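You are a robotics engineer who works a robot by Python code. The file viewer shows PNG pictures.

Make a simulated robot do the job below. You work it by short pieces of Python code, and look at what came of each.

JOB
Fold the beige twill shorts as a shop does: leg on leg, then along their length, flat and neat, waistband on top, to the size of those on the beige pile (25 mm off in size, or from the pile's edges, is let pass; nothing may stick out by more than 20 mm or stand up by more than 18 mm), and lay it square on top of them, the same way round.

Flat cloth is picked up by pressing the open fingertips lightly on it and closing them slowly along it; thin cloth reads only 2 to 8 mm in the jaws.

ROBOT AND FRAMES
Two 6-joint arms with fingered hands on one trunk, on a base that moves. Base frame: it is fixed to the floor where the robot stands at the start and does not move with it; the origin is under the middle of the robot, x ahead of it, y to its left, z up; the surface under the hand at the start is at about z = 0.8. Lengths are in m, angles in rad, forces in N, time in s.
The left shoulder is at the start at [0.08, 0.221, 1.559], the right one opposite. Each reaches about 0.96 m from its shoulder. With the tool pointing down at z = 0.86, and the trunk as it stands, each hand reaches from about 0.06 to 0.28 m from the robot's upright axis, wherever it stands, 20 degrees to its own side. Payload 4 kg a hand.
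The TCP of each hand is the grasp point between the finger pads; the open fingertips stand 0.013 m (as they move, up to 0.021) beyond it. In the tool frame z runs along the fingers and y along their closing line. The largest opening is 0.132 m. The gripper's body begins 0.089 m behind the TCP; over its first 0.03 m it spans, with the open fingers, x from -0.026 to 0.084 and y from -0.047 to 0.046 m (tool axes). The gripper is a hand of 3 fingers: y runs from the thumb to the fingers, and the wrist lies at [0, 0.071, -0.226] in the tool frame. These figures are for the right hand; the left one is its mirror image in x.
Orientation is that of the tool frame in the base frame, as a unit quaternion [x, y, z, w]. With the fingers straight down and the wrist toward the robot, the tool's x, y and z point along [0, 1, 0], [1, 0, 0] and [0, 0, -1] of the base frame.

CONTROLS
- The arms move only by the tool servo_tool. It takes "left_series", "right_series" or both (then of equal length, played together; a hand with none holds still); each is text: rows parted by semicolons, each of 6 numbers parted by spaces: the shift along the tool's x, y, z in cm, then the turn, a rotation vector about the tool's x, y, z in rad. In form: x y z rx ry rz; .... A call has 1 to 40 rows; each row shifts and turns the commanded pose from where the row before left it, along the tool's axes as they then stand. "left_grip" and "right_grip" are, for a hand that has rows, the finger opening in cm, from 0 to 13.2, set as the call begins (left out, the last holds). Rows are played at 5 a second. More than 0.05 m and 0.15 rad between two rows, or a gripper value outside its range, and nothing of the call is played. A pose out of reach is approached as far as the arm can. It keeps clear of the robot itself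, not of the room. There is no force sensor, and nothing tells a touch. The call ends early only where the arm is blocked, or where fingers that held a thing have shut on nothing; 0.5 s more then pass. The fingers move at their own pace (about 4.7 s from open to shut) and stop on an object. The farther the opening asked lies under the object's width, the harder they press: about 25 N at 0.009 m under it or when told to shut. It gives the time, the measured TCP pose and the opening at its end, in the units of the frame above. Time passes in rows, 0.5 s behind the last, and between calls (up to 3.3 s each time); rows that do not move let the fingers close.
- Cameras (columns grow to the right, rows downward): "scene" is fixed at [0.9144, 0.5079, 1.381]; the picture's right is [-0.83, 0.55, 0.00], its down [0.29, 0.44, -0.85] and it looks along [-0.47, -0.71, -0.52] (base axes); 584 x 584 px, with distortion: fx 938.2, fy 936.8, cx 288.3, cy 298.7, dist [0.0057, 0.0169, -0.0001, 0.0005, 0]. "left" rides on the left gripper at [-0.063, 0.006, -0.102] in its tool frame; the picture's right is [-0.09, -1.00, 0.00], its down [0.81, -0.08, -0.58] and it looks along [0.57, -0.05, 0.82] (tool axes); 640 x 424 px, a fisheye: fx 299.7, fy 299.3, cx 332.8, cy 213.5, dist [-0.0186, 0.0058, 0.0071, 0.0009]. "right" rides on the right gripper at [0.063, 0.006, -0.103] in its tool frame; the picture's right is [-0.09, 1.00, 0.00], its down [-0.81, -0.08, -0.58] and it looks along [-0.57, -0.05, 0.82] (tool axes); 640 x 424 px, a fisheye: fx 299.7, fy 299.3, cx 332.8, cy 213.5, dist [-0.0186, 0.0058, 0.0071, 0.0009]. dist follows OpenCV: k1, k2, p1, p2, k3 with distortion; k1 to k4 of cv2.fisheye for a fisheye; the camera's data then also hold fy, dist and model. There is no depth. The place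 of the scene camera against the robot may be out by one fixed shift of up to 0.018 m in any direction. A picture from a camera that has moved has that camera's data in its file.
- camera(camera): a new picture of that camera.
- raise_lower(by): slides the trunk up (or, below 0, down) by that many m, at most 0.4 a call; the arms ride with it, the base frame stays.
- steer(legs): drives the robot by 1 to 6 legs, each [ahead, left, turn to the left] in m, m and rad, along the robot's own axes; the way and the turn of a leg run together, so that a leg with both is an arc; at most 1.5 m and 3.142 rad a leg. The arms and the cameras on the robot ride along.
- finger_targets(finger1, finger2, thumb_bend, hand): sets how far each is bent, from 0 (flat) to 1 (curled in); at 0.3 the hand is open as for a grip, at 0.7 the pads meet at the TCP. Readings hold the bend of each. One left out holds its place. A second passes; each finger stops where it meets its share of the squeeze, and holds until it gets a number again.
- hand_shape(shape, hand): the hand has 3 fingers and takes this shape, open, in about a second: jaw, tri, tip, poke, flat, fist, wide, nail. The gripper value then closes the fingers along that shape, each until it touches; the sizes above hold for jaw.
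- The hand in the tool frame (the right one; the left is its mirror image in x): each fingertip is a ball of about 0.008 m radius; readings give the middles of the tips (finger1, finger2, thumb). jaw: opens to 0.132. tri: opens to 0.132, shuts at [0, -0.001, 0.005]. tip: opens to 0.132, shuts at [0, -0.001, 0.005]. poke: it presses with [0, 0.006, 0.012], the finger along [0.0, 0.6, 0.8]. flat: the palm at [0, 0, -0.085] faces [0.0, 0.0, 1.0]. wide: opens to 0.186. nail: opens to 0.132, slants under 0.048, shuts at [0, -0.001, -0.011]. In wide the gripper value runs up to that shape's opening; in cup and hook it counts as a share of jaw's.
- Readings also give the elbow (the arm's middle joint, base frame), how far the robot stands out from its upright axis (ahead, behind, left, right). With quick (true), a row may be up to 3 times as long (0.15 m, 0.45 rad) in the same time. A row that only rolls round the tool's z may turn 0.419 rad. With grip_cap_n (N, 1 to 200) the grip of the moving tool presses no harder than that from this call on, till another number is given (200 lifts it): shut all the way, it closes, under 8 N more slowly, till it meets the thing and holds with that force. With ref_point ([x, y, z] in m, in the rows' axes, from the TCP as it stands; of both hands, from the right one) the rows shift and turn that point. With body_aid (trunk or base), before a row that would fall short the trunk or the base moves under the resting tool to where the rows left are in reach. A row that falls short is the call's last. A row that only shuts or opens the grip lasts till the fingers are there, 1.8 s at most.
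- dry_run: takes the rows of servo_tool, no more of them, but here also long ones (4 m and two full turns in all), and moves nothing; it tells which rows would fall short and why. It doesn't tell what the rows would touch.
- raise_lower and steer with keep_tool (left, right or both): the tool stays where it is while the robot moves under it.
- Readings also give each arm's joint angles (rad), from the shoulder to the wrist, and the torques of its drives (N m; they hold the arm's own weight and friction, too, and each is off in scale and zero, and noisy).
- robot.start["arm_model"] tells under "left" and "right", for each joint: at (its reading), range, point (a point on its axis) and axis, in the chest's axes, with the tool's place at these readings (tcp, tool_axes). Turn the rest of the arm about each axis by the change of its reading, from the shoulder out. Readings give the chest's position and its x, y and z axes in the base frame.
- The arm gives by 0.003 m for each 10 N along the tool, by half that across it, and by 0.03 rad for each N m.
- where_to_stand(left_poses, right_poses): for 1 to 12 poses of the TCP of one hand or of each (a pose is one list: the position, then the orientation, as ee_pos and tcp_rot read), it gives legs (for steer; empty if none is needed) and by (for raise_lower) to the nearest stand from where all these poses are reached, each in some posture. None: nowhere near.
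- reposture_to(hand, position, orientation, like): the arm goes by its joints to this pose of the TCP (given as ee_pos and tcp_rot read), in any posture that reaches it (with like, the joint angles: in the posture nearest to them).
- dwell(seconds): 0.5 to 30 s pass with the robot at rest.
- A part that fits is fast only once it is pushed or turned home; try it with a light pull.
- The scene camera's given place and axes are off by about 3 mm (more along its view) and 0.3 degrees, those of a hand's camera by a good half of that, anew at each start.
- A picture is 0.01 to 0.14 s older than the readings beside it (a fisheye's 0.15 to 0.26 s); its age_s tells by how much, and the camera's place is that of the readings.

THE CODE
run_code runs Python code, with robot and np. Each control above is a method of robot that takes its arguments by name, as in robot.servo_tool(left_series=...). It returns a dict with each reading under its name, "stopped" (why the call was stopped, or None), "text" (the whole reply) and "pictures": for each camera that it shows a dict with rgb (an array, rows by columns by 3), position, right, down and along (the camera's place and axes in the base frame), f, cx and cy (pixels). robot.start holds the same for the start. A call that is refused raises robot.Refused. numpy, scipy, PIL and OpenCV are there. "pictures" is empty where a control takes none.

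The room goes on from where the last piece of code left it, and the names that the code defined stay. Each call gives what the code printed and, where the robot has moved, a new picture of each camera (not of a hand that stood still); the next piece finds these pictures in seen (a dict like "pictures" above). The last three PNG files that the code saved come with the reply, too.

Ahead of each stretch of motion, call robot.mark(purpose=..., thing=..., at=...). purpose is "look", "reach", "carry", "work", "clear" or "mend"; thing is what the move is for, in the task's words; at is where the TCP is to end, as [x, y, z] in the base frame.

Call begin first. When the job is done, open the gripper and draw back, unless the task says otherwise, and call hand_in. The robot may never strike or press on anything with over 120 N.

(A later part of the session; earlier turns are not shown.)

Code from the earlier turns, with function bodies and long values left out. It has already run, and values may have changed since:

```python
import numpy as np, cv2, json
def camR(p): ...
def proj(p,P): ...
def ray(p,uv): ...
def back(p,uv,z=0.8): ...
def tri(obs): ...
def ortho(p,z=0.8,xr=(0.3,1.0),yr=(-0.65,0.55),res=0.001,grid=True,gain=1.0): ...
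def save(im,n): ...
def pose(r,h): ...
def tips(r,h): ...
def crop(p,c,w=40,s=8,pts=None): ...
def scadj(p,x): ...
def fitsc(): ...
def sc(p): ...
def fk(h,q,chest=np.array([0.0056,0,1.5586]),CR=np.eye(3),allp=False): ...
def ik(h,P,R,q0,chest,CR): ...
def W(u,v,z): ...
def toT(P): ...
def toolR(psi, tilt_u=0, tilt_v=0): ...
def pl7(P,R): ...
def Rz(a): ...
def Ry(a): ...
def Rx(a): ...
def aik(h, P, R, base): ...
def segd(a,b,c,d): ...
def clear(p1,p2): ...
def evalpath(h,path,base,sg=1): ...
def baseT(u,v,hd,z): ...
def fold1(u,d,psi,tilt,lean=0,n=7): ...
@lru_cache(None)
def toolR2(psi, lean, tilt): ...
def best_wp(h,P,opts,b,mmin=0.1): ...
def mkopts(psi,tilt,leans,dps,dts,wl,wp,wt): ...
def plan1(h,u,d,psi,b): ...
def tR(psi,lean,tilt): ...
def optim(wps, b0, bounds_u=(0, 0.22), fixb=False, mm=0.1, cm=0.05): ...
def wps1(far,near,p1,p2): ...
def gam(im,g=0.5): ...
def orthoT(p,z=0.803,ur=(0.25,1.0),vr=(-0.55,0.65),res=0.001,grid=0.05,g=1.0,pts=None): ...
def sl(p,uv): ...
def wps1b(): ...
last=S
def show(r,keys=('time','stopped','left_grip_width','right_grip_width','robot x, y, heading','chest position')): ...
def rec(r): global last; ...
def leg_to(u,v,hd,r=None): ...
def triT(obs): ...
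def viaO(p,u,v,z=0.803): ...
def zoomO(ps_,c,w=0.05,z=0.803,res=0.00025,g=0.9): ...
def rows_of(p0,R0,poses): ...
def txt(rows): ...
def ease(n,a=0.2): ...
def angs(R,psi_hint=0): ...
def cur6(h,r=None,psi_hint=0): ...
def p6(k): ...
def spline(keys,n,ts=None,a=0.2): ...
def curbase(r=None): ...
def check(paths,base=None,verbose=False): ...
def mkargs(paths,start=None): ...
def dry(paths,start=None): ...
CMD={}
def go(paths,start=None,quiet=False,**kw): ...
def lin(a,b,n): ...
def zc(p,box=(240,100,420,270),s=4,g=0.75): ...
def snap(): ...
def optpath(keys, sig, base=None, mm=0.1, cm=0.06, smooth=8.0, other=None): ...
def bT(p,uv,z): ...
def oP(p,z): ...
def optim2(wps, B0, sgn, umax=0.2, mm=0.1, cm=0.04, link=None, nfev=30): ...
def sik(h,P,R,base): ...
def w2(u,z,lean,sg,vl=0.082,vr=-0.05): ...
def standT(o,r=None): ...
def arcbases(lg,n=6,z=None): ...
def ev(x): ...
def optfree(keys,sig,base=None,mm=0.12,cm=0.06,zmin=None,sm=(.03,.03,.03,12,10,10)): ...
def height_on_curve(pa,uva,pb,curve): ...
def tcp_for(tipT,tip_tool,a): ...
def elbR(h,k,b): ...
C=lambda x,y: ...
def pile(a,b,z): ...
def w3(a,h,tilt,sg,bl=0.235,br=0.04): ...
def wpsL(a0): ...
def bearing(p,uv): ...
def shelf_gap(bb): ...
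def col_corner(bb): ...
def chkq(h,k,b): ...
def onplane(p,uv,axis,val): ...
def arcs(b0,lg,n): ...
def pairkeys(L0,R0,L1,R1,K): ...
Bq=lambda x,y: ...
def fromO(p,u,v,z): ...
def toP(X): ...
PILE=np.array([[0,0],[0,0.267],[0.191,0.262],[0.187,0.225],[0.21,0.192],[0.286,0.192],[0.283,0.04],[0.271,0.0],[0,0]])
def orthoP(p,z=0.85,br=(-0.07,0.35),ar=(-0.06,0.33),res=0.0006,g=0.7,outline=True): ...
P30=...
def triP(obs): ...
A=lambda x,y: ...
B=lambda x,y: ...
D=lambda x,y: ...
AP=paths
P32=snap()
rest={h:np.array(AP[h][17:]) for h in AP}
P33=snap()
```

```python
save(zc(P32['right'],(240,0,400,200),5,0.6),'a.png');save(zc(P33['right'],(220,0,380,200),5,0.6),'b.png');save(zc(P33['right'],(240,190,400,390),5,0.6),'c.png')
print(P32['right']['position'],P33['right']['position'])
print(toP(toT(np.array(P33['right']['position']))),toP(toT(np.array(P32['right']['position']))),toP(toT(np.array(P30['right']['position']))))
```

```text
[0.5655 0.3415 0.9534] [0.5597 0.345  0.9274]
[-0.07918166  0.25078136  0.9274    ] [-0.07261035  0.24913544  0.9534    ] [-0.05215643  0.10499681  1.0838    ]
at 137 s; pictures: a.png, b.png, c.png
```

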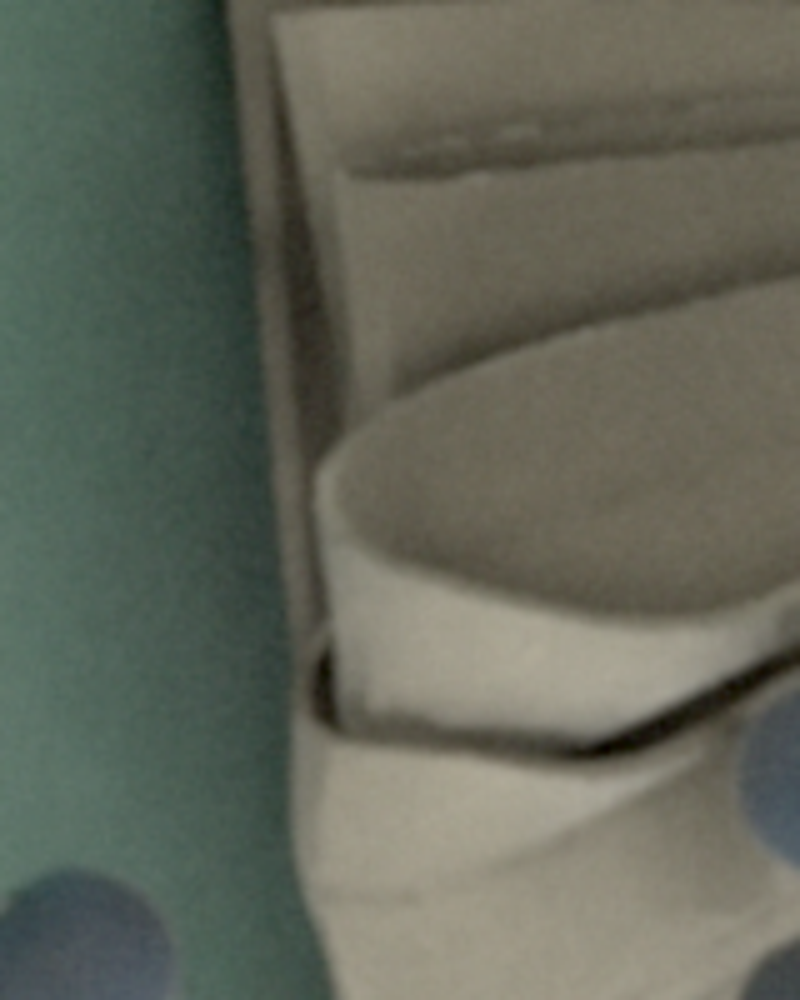

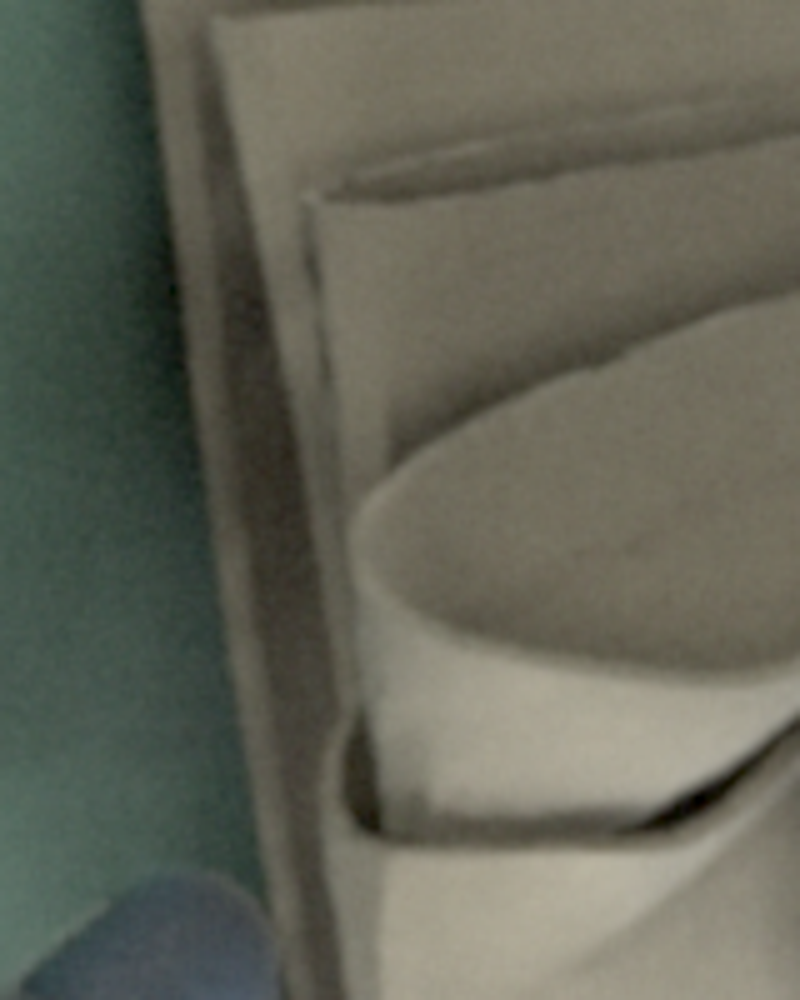

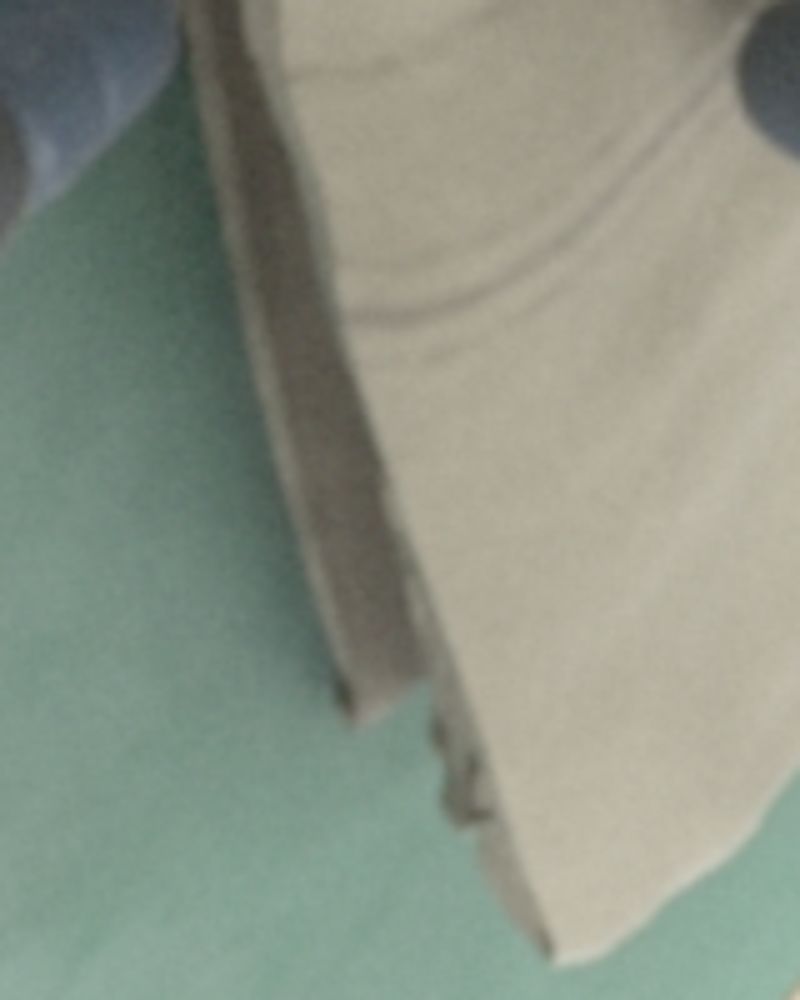

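```python
A=lambda x,y:(240+x/5-0.4,y/5-0.4);B=lambda x,y:(220+x/5-0.4,y/5-0.4)
for n,a,b in [('pile top waist corner',(273,15),(212,18)),('2nd corner',(340,172),(308,195)),('inner roll apex',(318,490),(352,540)),('outer roll apex',(303,700),(330,780)),('layers cross',(595,755),(650,830))]:
    print(n,triP([(P32['right'],A(*a)),(P33['right'],B(*b))]))
print('fold corner low',triP([(P32['right'],(325,315)),(P33['right'],(310.5,335))]))
print('fold corner top',triP([(P32['right'],(355,369)),(P33['right'],(351.5,383))]))
```

```text
pile top waist corner (array([-0.0017,  0.2614,  0.8208]), array([0.0002, 0.0002]))
2nd corner (array([-0.0024,  0.2449,  0.8313]), array([0.0001, 0.0001]))
inner roll apex (array([-0.0186,  0.2216,  0.8511]), array([0.001, 0.001]))
outer roll apex (array([-0.0191,  0.2018,  0.8448]), array([0.0011, 0.0011]))
layers cross (array([0.0007, 0.1938, 0.8592]), array([0.0002, 0.0002]))
fold corner low (array([-0.0092,  0.0286,  0.8174]), array([0.0002, 0.0002]))
fold corner top (array([-0.0124, -0.0033,  0.8639]), array([0.0003, 0.0003]))
at 137 s; pictures: none, as the robot has not moved
```

```python
R1=np.r_[pile(0.182,0.000,0.855),3,48,0];L1=np.r_[pile(0.14,0.262,0.855),93,0,0]
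pa={'right':spline([CMD['right'],R1],4),'left':spline([CMD['left'],L1],4)}
check(pa)
r=go(pa,start=dict(CMD))
for h in ('left','right'): print(h,[toP(toT(t)).round(4) for t in tips(last,h)])
P34=snap()
save(zc(P34['right'],(200,0,600,400),2,0.6),'a.png');save(zc(P34['left'],(150,20,600,420),2,0.6),'b.png')
```

```text
margins {'right': (0.226, 0, 0), 'left': (0.738, 3, 8)} clear 0.074 max dq {'right': np.float64(0.01), 'left': np.float64(0.02)}
right err [0.0002 0.0003 0.0002 0.4064 0.0977 0.2663]
left err [-0.0003  0.0001  0.0013  0.4044  0.1825 -0.3132]
{'time': 138.4, 'stopped': None, 'left_grip_width': 0.0601, 'right_grip_width': 0.0449, 'robot x, y, heading': [0.3958, 0.2516, -0.576], 'chest position': [0.3963, 0.2531, 1.5746]}
  left T [0.7526 0.4253 0.8563] y [-0.06  1.   -0.01] z [ 0.   -0.01 -1.  ] q [ 0.01 -0.05  0.    1.38  0.73 -1.21  1.62] tq [-1.52, 7.13, -0.85, 4.59, 0.35, -0.07, 0.19]
     tipsT [[0.7628, 0.4637, 0.8512], [0.7382, 0.4629, 0.8507], [0.7547, 0.3865, 0.8527]] bend [0.52, 0.52, 0.52]
  right T [0.4891 0.4531 0.8552] y [0.67 0.06 0.74] z [ 0.74  0.   -0.67] q [-1.62 -0.09  0.    1.35 -0.15 -1.28  1.4 ] tq [2.73, 4.74, -0.18, 4.47, -0.39, 0.28, 0.11]
     tipsT [[0.5135, 0.4668, 0.8739], [0.5143, 0.4433, 0.8745], [0.4707, 0.4515, 0.8284]] bend [0.56, 0.56, 0.56]
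left [array([0.274 , 0.1779, 0.8512]), array([0.2494, 0.1785, 0.8507]), array([0.2617, 0.1012, 0.8527])]
right [array([0.0253, 0.1947, 0.8739]), array([0.0248, 0.1712, 0.8745]), array([-0.0184,  0.1818,  0.8284])]
at 138 s; pictures: scene, right, left, a.png, b.png
```

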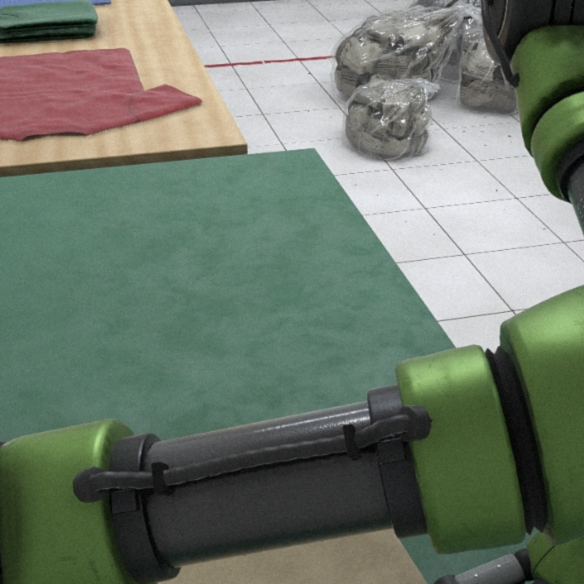

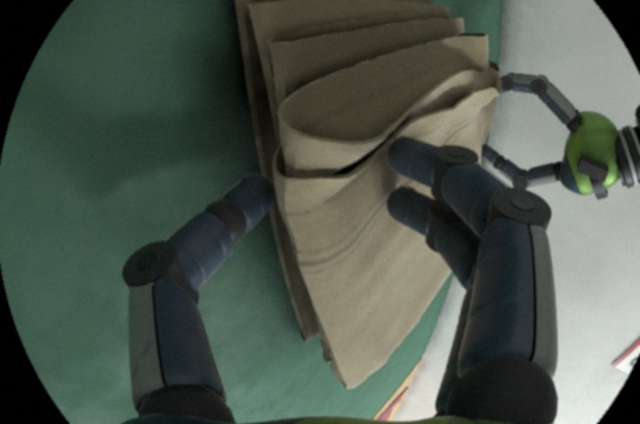

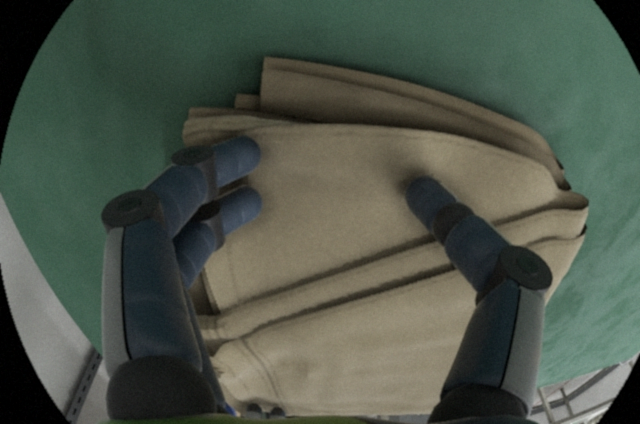

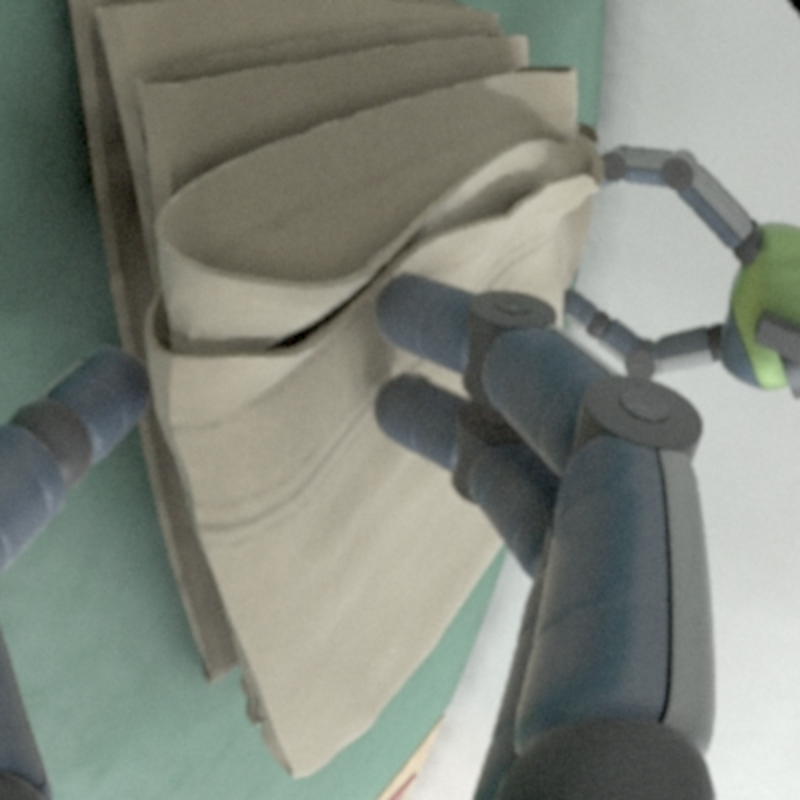

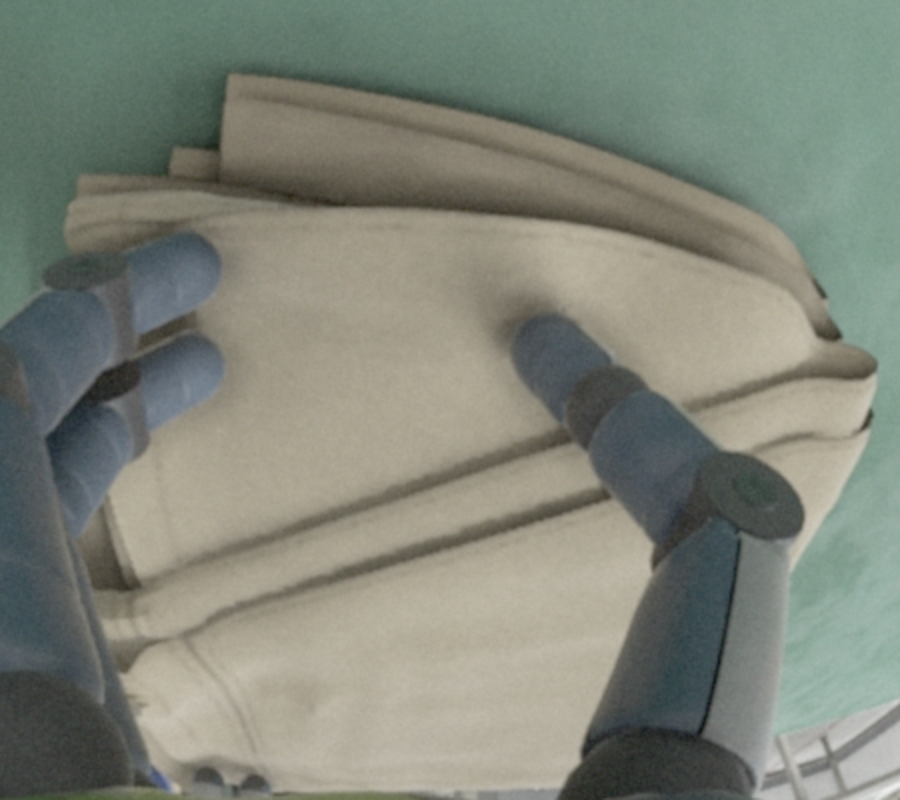

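```python
L2=np.r_[pile(0.14,0.262,0.852),93,0,0]
pa={'right':np.array([R1]*10),'left':np.r_[lin(L1,L2,3),[L2]*7]}
r=go(pa,start=dict(CMD),right_grip=0,grip_cap_n=14)
for h in ('left','right'): print(h,[toP(toT(t)).round(4) for t in tips(last,h)])
P35=snap()
save(zc(P35['right'],(200,0,600,400),2,0.6),'a.png');save(zc(P35['left'],(150,20,600,420),2,0.6),'b.png')
```

```text
right err [0.0005 0.0002 0.0003 0.4064 0.0977 0.2663]
left err [-0.0003  0.0006  0.0005  0.4044  0.1825 -0.3132]
{'time': 142.6, 'stopped': None, 'left_grip_width': 0.0601, 'right_grip_width': 0.002, 'robot x, y, heading': [0.3958, 0.2516, -0.576], 'chest position': [0.3965, 0.2529, 1.5746]}
  left T [0.7526 0.4258 0.8525] y [-0.06  1.   -0.01] z [ 0.   -0.01 -1.  ] q [ 0.01 -0.04  0.    1.37  0.73 -1.2   1.62] tq [-1.18, 7.62, -1.54, 4.11, 0.29, -0.11, 0.27]
     tipsT [[0.7627, 0.4641, 0.8474], [0.7382, 0.4629, 0.8456], [0.7547, 0.3869, 0.8489]] bend [0.52, 0.52, 0.51]
  right T [0.4895 0.4529 0.8553] y [0.67 0.06 0.74] z [ 0.74  0.   -0.67] q [-1.62 -0.09  0.    1.35 -0.15 -1.28  1.4 ] tq [1.95, 5.1, -0.49, 4.19, -0.05, 0.2, 0.14]
     tipsT [[0.4989, 0.4648, 0.8544], [0.4987, 0.4411, 0.8572], [0.4825, 0.4521, 0.8412]] bend [0.7, 0.7, 0.66]
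left [array([0.274 , 0.1783, 0.8474]), array([0.2494, 0.1785, 0.8456]), array([0.2617, 0.1016, 0.8489])]
right [array([0.0106, 0.1936, 0.8544]), array([0.0091, 0.1699, 0.8572]), array([-0.0065,  0.1817,  0.8412])]
at 143 s; pictures: scene, right, left, a.png, b.png
```

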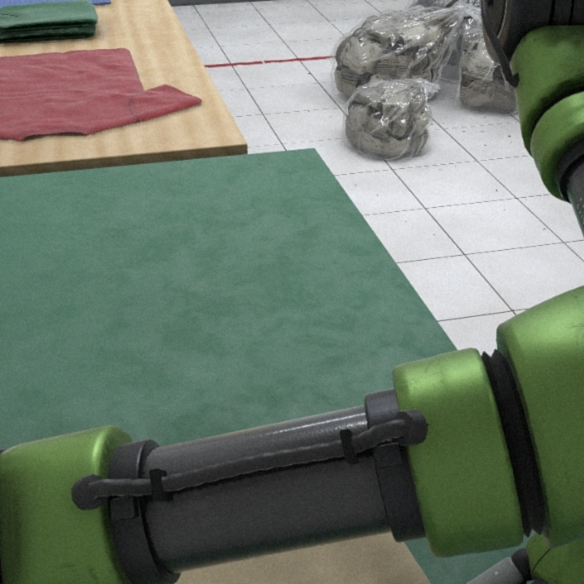

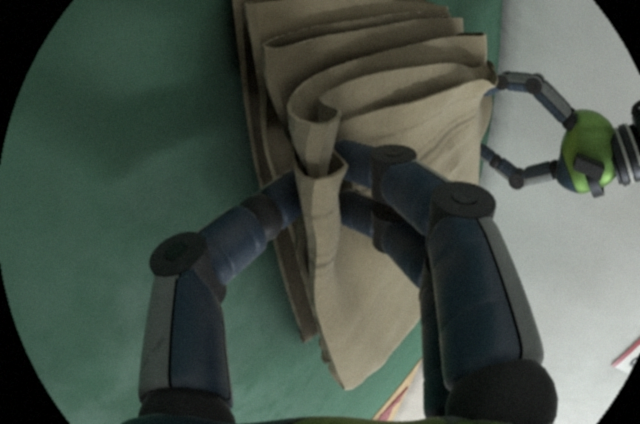

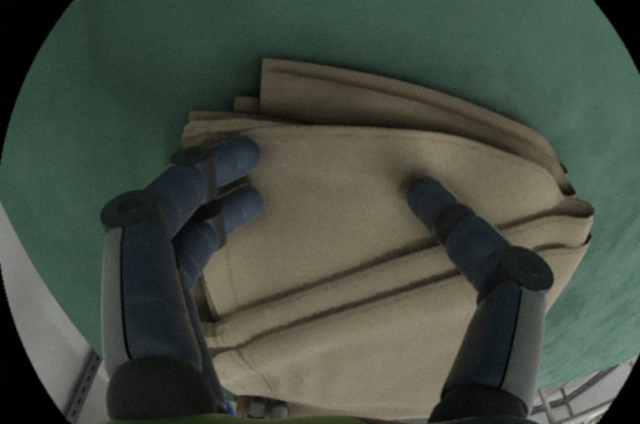

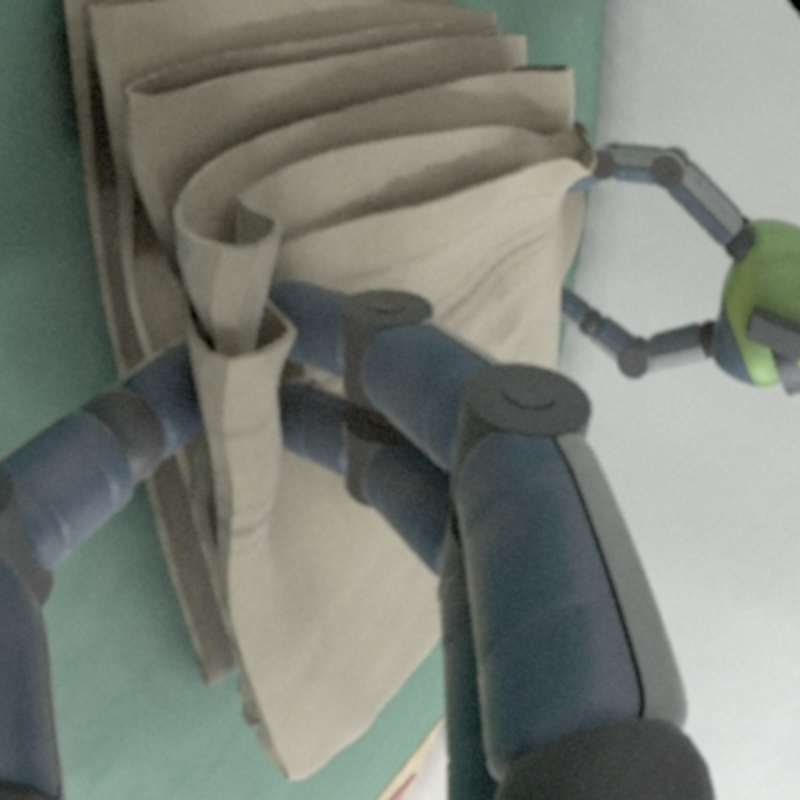

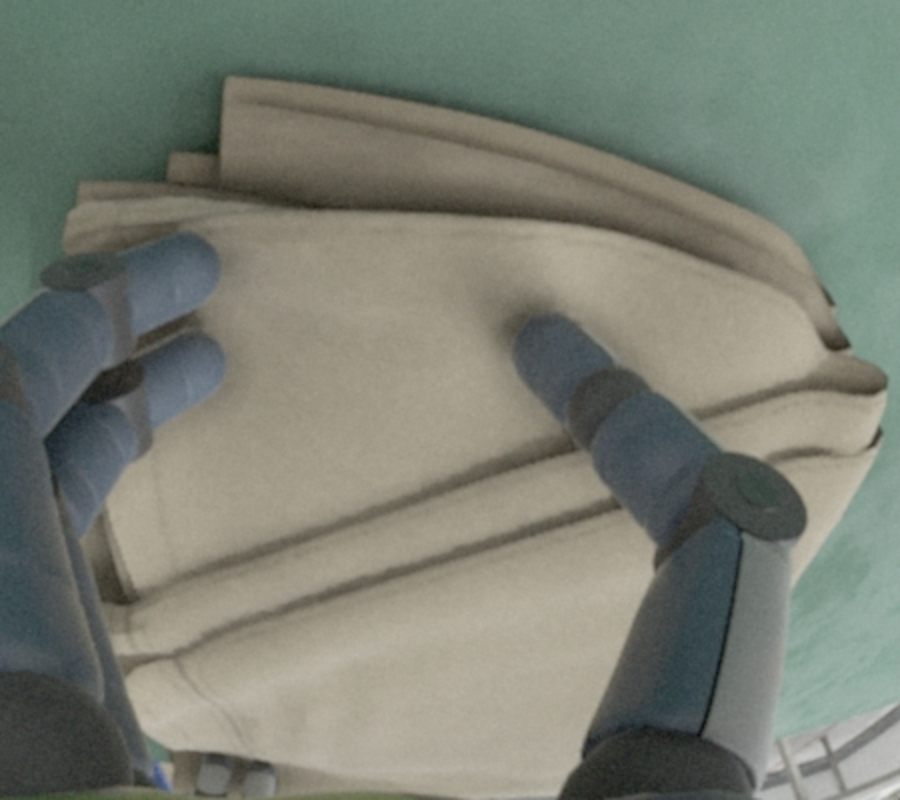

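```python
save(zc(P35['right'],(230,10,370,290),4,0.55),'a.png');save(zc(P34['right'],(230,10,370,290),4,0.55),'b.png')
im=zc(P35['right'],(250,100,350,260),7,0.45);save(im,'c.png')
print(last['text'])
```

```text
time: 142.6
left_ee_pos: [0.8533, 0.1397, 0.8525]
left_tcp_rot: [0.146, 0.989, -0.003, 0.001]
left_grip_width: 0.0601
left_shape: jaw
left_bend: [0.52, 0.52, 0.51]
left_fingertips: [[-0.0124, 0.0377, 0.0049], [0.0122, 0.038, 0.0067], [0.0002, -0.0389, 0.0038]]
left_joint angles: [0.009, -0.044, 0.0, 1.368, 0.73, -1.204, 1.616]
left_joint torques: [-1.18, 7.62, -1.54, 4.11, 0.29, -0.11, 0.27]
left_elbow: [0.601, 0.383, 1.198]
right_ee_pos: [0.6158, 0.256, 0.8553]
right_tcp_rot: [0.734, 0.544, 0.225, 0.34]
right_grip_width: 0.002
right_shape: jaw
right_bend: [0.7, 0.7, 0.66]
right_fingertips: [[0.0116, 0.0063, 0.0076], [-0.0122, 0.0069, 0.0055], [0.0, -0.0152, 0.0042]]
right_joint angles: [-1.621, -0.086, 0.0, 1.351, -0.154, -1.278, 1.4]
right_joint torques: [1.95, 5.1, -0.49, 4.19, -0.05, 0.2, 0.14]
right_elbow: [0.344, 0.029, 1.198]
left joints allow a turn about the tool's z of: [5.061, -1.047]
right joints allow a turn about the tool's z of: [1.222, -2.094]
trunk travel left (down, up): [-0.827, 0.013]
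robot x, y, heading: [0.3958, 0.2516, -0.576]
stands out: [0.53, 0.29, 0.29, 0.3]
chest position: [0.3965, 0.2529, 1.5746]
chest axes: [[0.8373, -0.5467, -0.0009], [0.5467, 0.8373, -0.0004], [0.001, -0.0001, 1.0]]
at 143 s; pictures: a.png, b.png, c.png
```

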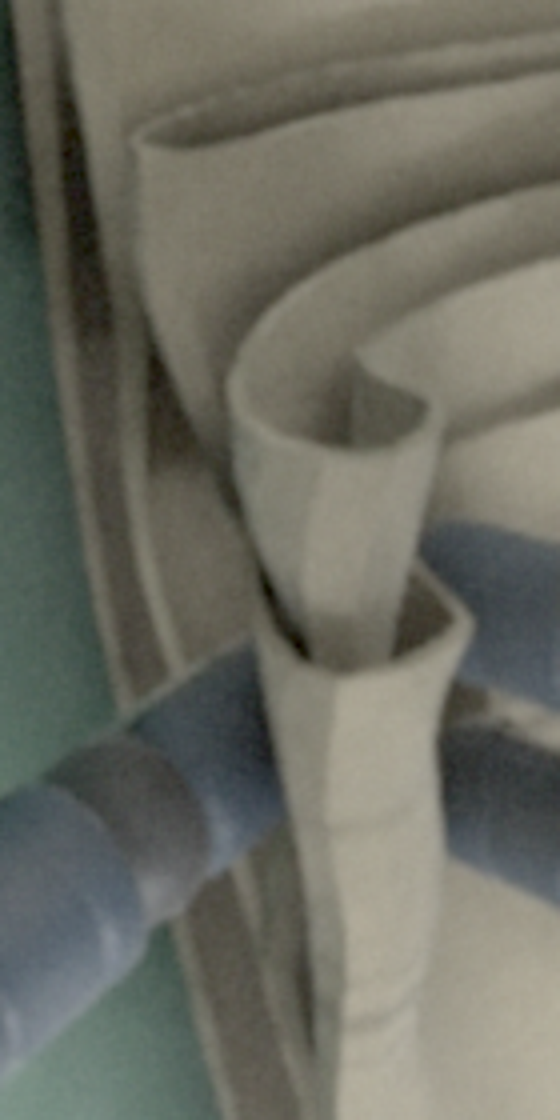

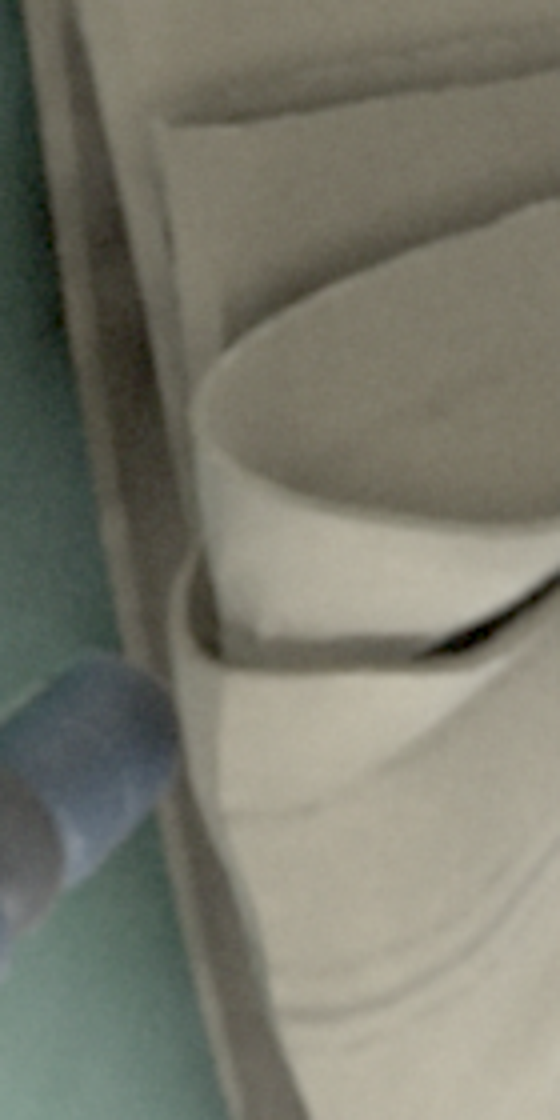

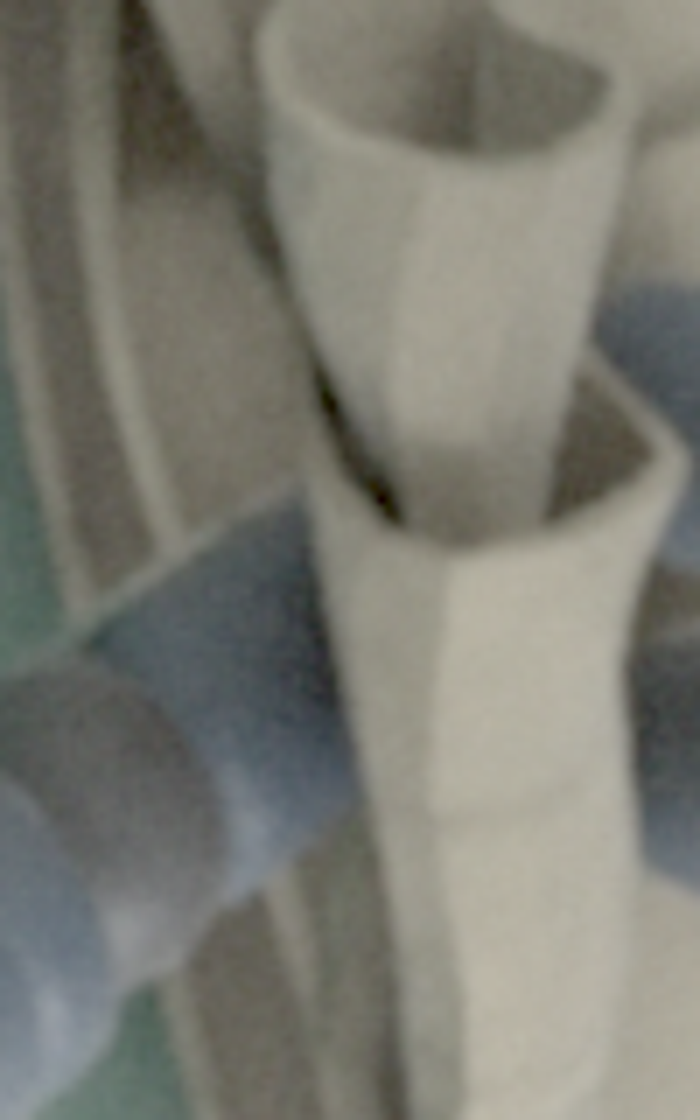

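```python
robot.mark(purpose='work',thing='beige twill shorts: pull the waistband square with the pile',at=W(*pile(0.22,0.012,0.868)).tolist())
R2=np.r_[pile(0.184,0.000,0.868),3,48,0]
pa={'right':spline([R1,R2],4)}
check(pa)
r=go(pa,start=dict(CMD))
P36=snap()
save(zc(P36['right'],(210,10,370,290),4,0.55),'a.png');save(zc(P36['right'],(200,0,600,400),2,0.6),'b.png')
```

```text
margins {'right': (0.244, 3, 0)} clear 0.064 max dq {'right': np.float64(0.02)}
right err [ 0.001  -0.0005  0.      0.2602 -0.0192  0.1651]
{'time': 144.0, 'stopped': None, 'left_grip_width': 0.0597, 'right_grip_width': 0.002, 'robot x, y, heading': [0.3958, 0.2516, -0.576], 'chest position': [0.3966, 0.2529, 1.5746]}
  left T [0.7527 0.4257 0.8526] y [-0.06  1.   -0.01] z [ 0.   -0.01 -1.  ] q [ 0.01 -0.04  0.    1.37  0.73 -1.2   1.62] tq [-1.06, 7.61, -1.31, 5.12, 0.35, -0.18, 0.21]
     tipsT [[0.7622, 0.4635, 0.8467], [0.7382, 0.4631, 0.8474], [0.7548, 0.3868, 0.8491]] bend [0.52, 0.52, 0.52]
  right T [0.4899 0.4542 0.868 ] y [0.67 0.05 0.74] z [ 0.74  0.   -0.67] q [-1.62 -0.1   0.    1.4  -0.15 -1.32  1.39] tq [1.9, 5.12, -0.27, 5.22, -0.18, 0.22, 0.06]
     tipsT [[0.4993, 0.4661, 0.8671], [0.4991, 0.4424, 0.8699], [0.4829, 0.4534, 0.8539]] bend [0.7, 0.7, 0.66]
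at 144 s; pictures: scene, right, a.png, b.png
```

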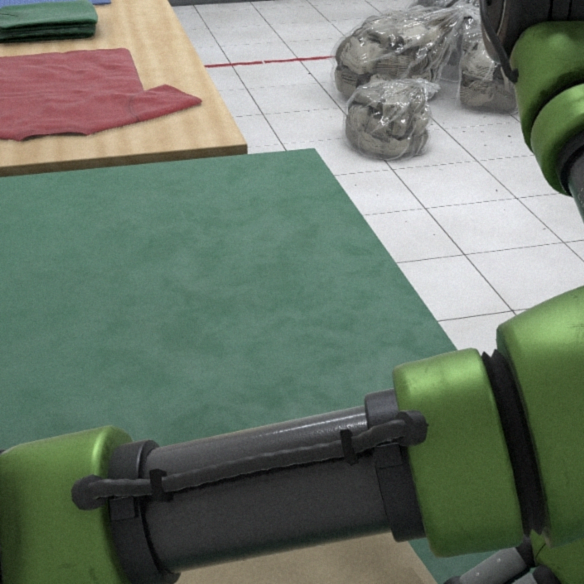

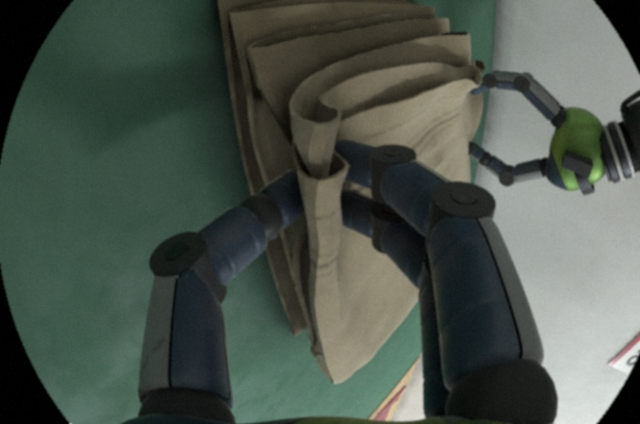

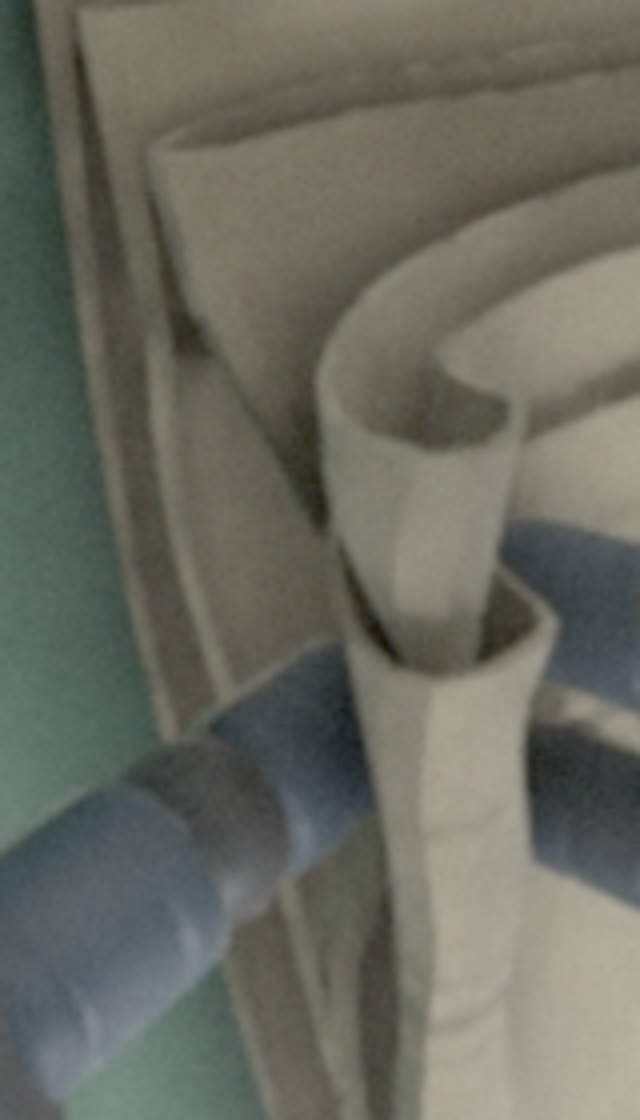

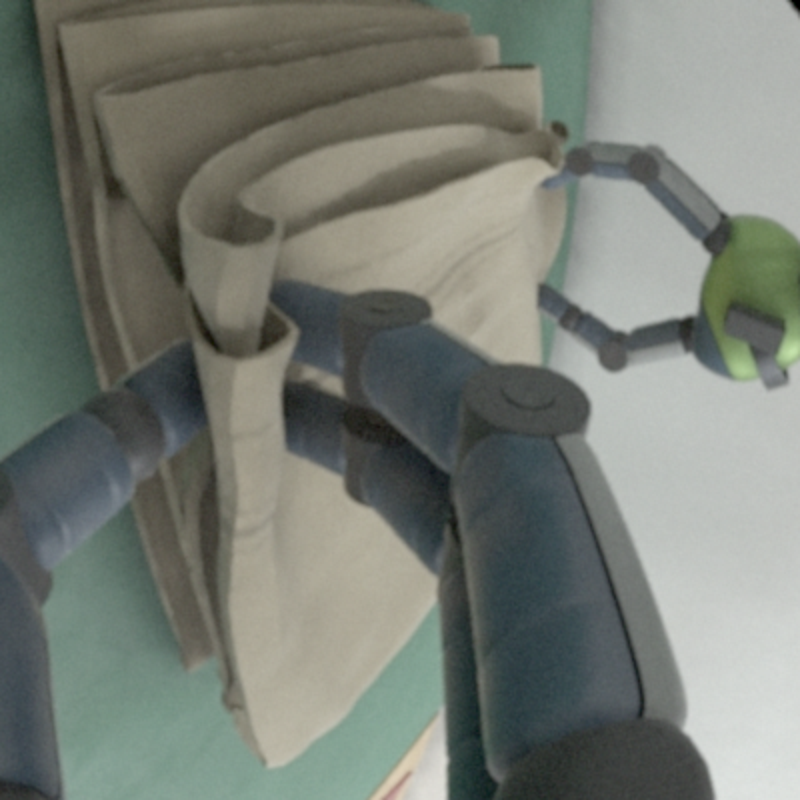

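```python
robot.mark(purpose='mend',thing="beige twill shorts: let the pile's top edge slip out of the pinch",at=W(*pile(0.184,-0.008,0.872)).tolist())
R3=np.r_[pile(0.184,-0.008,0.872),3,48,0]
pa={'right':np.r_[[R2]*2,spline([R2,R3],4)]}
check(pa)
r=go(pa,start=dict(CMD),right_grip=1.6)
print([toP(toT(t)).round(4) for t in tips(last,'right')])
P37=snap()
save(zc(P37['right'],(210,10,370,290),4,0.55),'a.png');save(zc(P37['right'],(200,0,600,400),2,0.6),'b.png')
```

```text
margins {'right': (0.22, 5, 0)} clear 0.064 max dq {'right': np.float64(0.01)}
right err [ 0.0009 -0.0001 -0.0001  0.4064  0.0977  0.2663]
{'time': 146.2, 'stopped': None, 'left_grip_width': 0.0597, 'right_grip_width': 0.0135, 'robot x, y, heading': [0.3958, 0.2516, -0.576], 'chest position': [0.3965, 0.253, 1.5746]}
  left T [0.7526 0.4258 0.8525] y [-0.06  1.   -0.01] z [ 0.   -0.01 -1.  ] q [ 0.01 -0.04  0.    1.37  0.73 -1.2   1.61] tq [-1.43, 7.01, -0.97, 4.65, 0.4, -0.27, 0.2]
     tipsT [[0.7626, 0.4654, 0.8469], [0.738, 0.4631, 0.8473], [0.7547, 0.3869, 0.849]] bend [0.52, 0.52, 0.52]
  right T [0.4818 0.4542 0.8719] y [0.67 0.06 0.74] z [ 0.74  0.   -0.67] q [-1.65 -0.1   0.    1.42 -0.15 -1.33  1.42] tq [1.65, 4.6, -0.46, 4.92, -0.27, 0.14, 0.08]
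     tipsT [[0.494, 0.4667, 0.8782], [0.4957, 0.4421, 0.8792], [0.4752, 0.4535, 0.8582]] bend [0.66, 0.66, 0.66]
[array([0.0058, 0.1956, 0.8782]), array([0.0061, 0.171 , 0.8792]), array([-0.0137,  0.1835,  0.8582])]
at 146 s; pictures: scene, right, a.png, b.png
```

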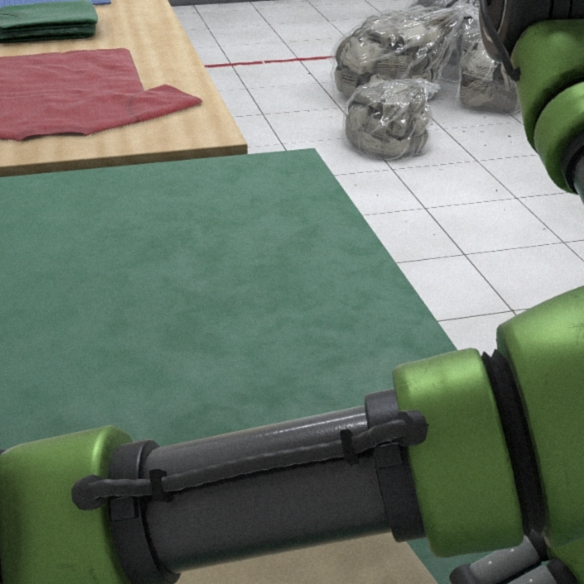

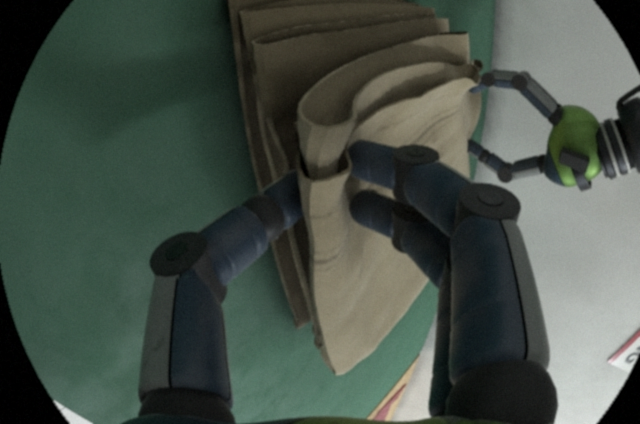

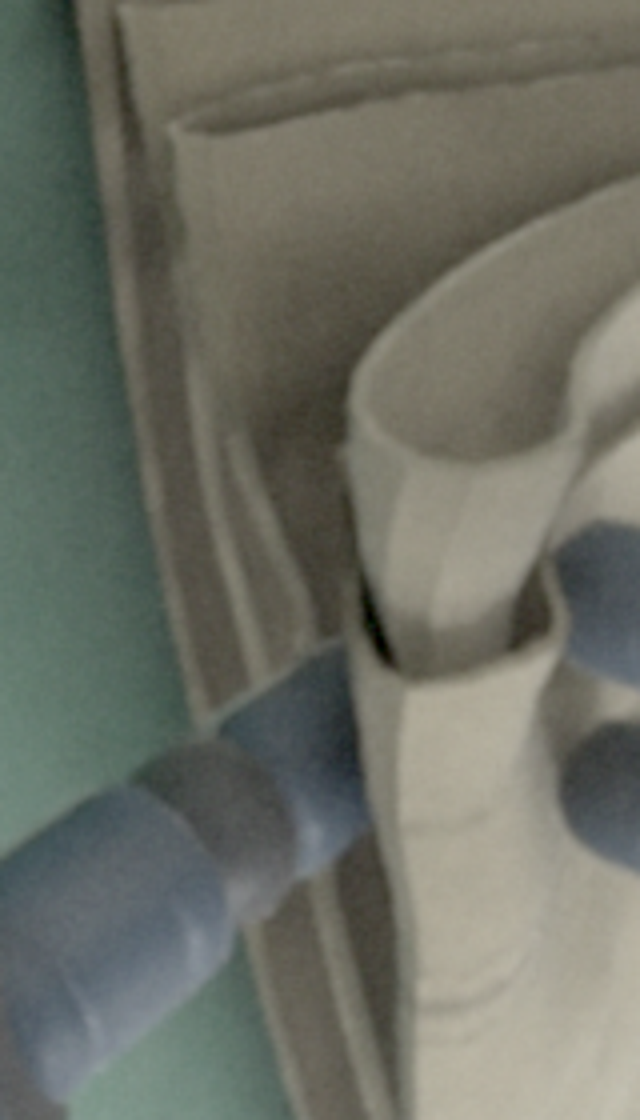

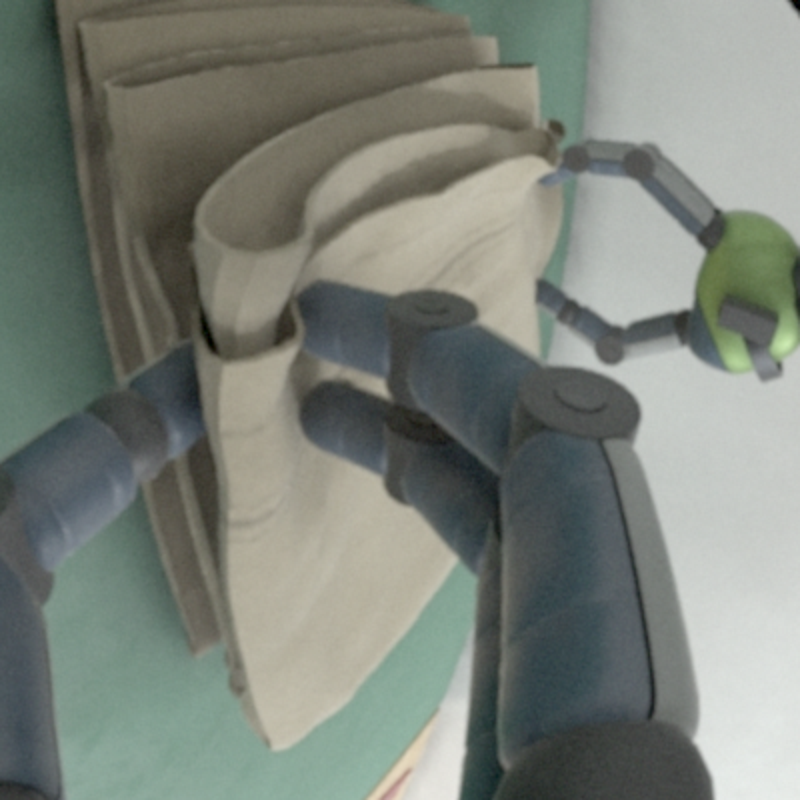

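```python
R4=np.r_[pile(0.216,0.011,0.868),-2,48,0]
robot.mark(purpose='work',thing='beige twill shorts: pull the waistband square with the pile',at=W(*R4[:3]).tolist())
r=go({'right':np.array([R3]*4)},start=dict(CMD),right_grip=0,grip_cap_n=14,quiet=True)
print(r['right_grip_width'],r['right_bend'],r['right_fingertips'])
pa={'right':spline([R3,R4],10)}
check(pa)
r=go(pa,start=dict(CMD))
print([toP(toT(t)).round(4) for t in tips(last,'right')])
P38=snap()
save(zc(P38['right'],(200,0,600,400),2,0.6),'a.png');save(zc(P38['left'],(150,20,620,424),2,0.6),'b.png')
```

```text
right err [ 0.0012 -0.0001  0.      0.2221  0.0684  0.0793]
0.0096 [0.69, 0.69, 0.68] [[0.0114, 0.0104, 0.0039], [-0.0122, 0.0112, 0.004], [-0.0002, -0.0091, 0.0024]]
margins {'right': (0.221, 0, 0)} clear 0.046 max dq {'right': np.float64(0.01)}
right err [ 0.0006  0.0002 -0.0005  0.2045 -0.0994  0.0749]
{'time': 150.0, 'stopped': None, 'left_grip_width': 0.0601, 'right_grip_width': 0.0096, 'robot x, y, heading': [0.3958, 0.2516, -0.576], 'chest position': [0.3966, 0.253, 1.5746]}
  left T [0.7527 0.4258 0.8524] y [-0.06  1.   -0.01] z [ 0.   -0.01 -1.  ] q [ 0.01 -0.04  0.    1.37  0.73 -1.2   1.61] tq [-1.41, 6.89, -1.32, 4.46, 0.39, -0.31, 0.37]
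     tipsT [[0.7627, 0.4654, 0.8469], [0.7381, 0.4632, 0.8473], [0.7548, 0.3869, 0.8488]] bend [0.52, 0.52, 0.51]
  right T [0.4987 0.4875 0.8675] y [ 0.67 -0.03  0.74] z [ 0.74  0.   -0.67] q [-1.61 -0.02  0.    1.32 -0.14 -1.26  1.44] tq [2.25, 6.76, -0.72, 4.81, -0.24, 0.34, 0.09]
     tipsT [[0.5088, 0.4986, 0.8729], [0.509, 0.4749, 0.8728], [0.4944, 0.4876, 0.8591]] bend [0.69, 0.69, 0.68]
[array([0.0223, 0.2267, 0.8729]), array([0.0212, 0.2031, 0.8728]), array([0.0073, 0.2165, 0.8591])]
at 150 s; pictures: scene, right, a.png, b.png
```

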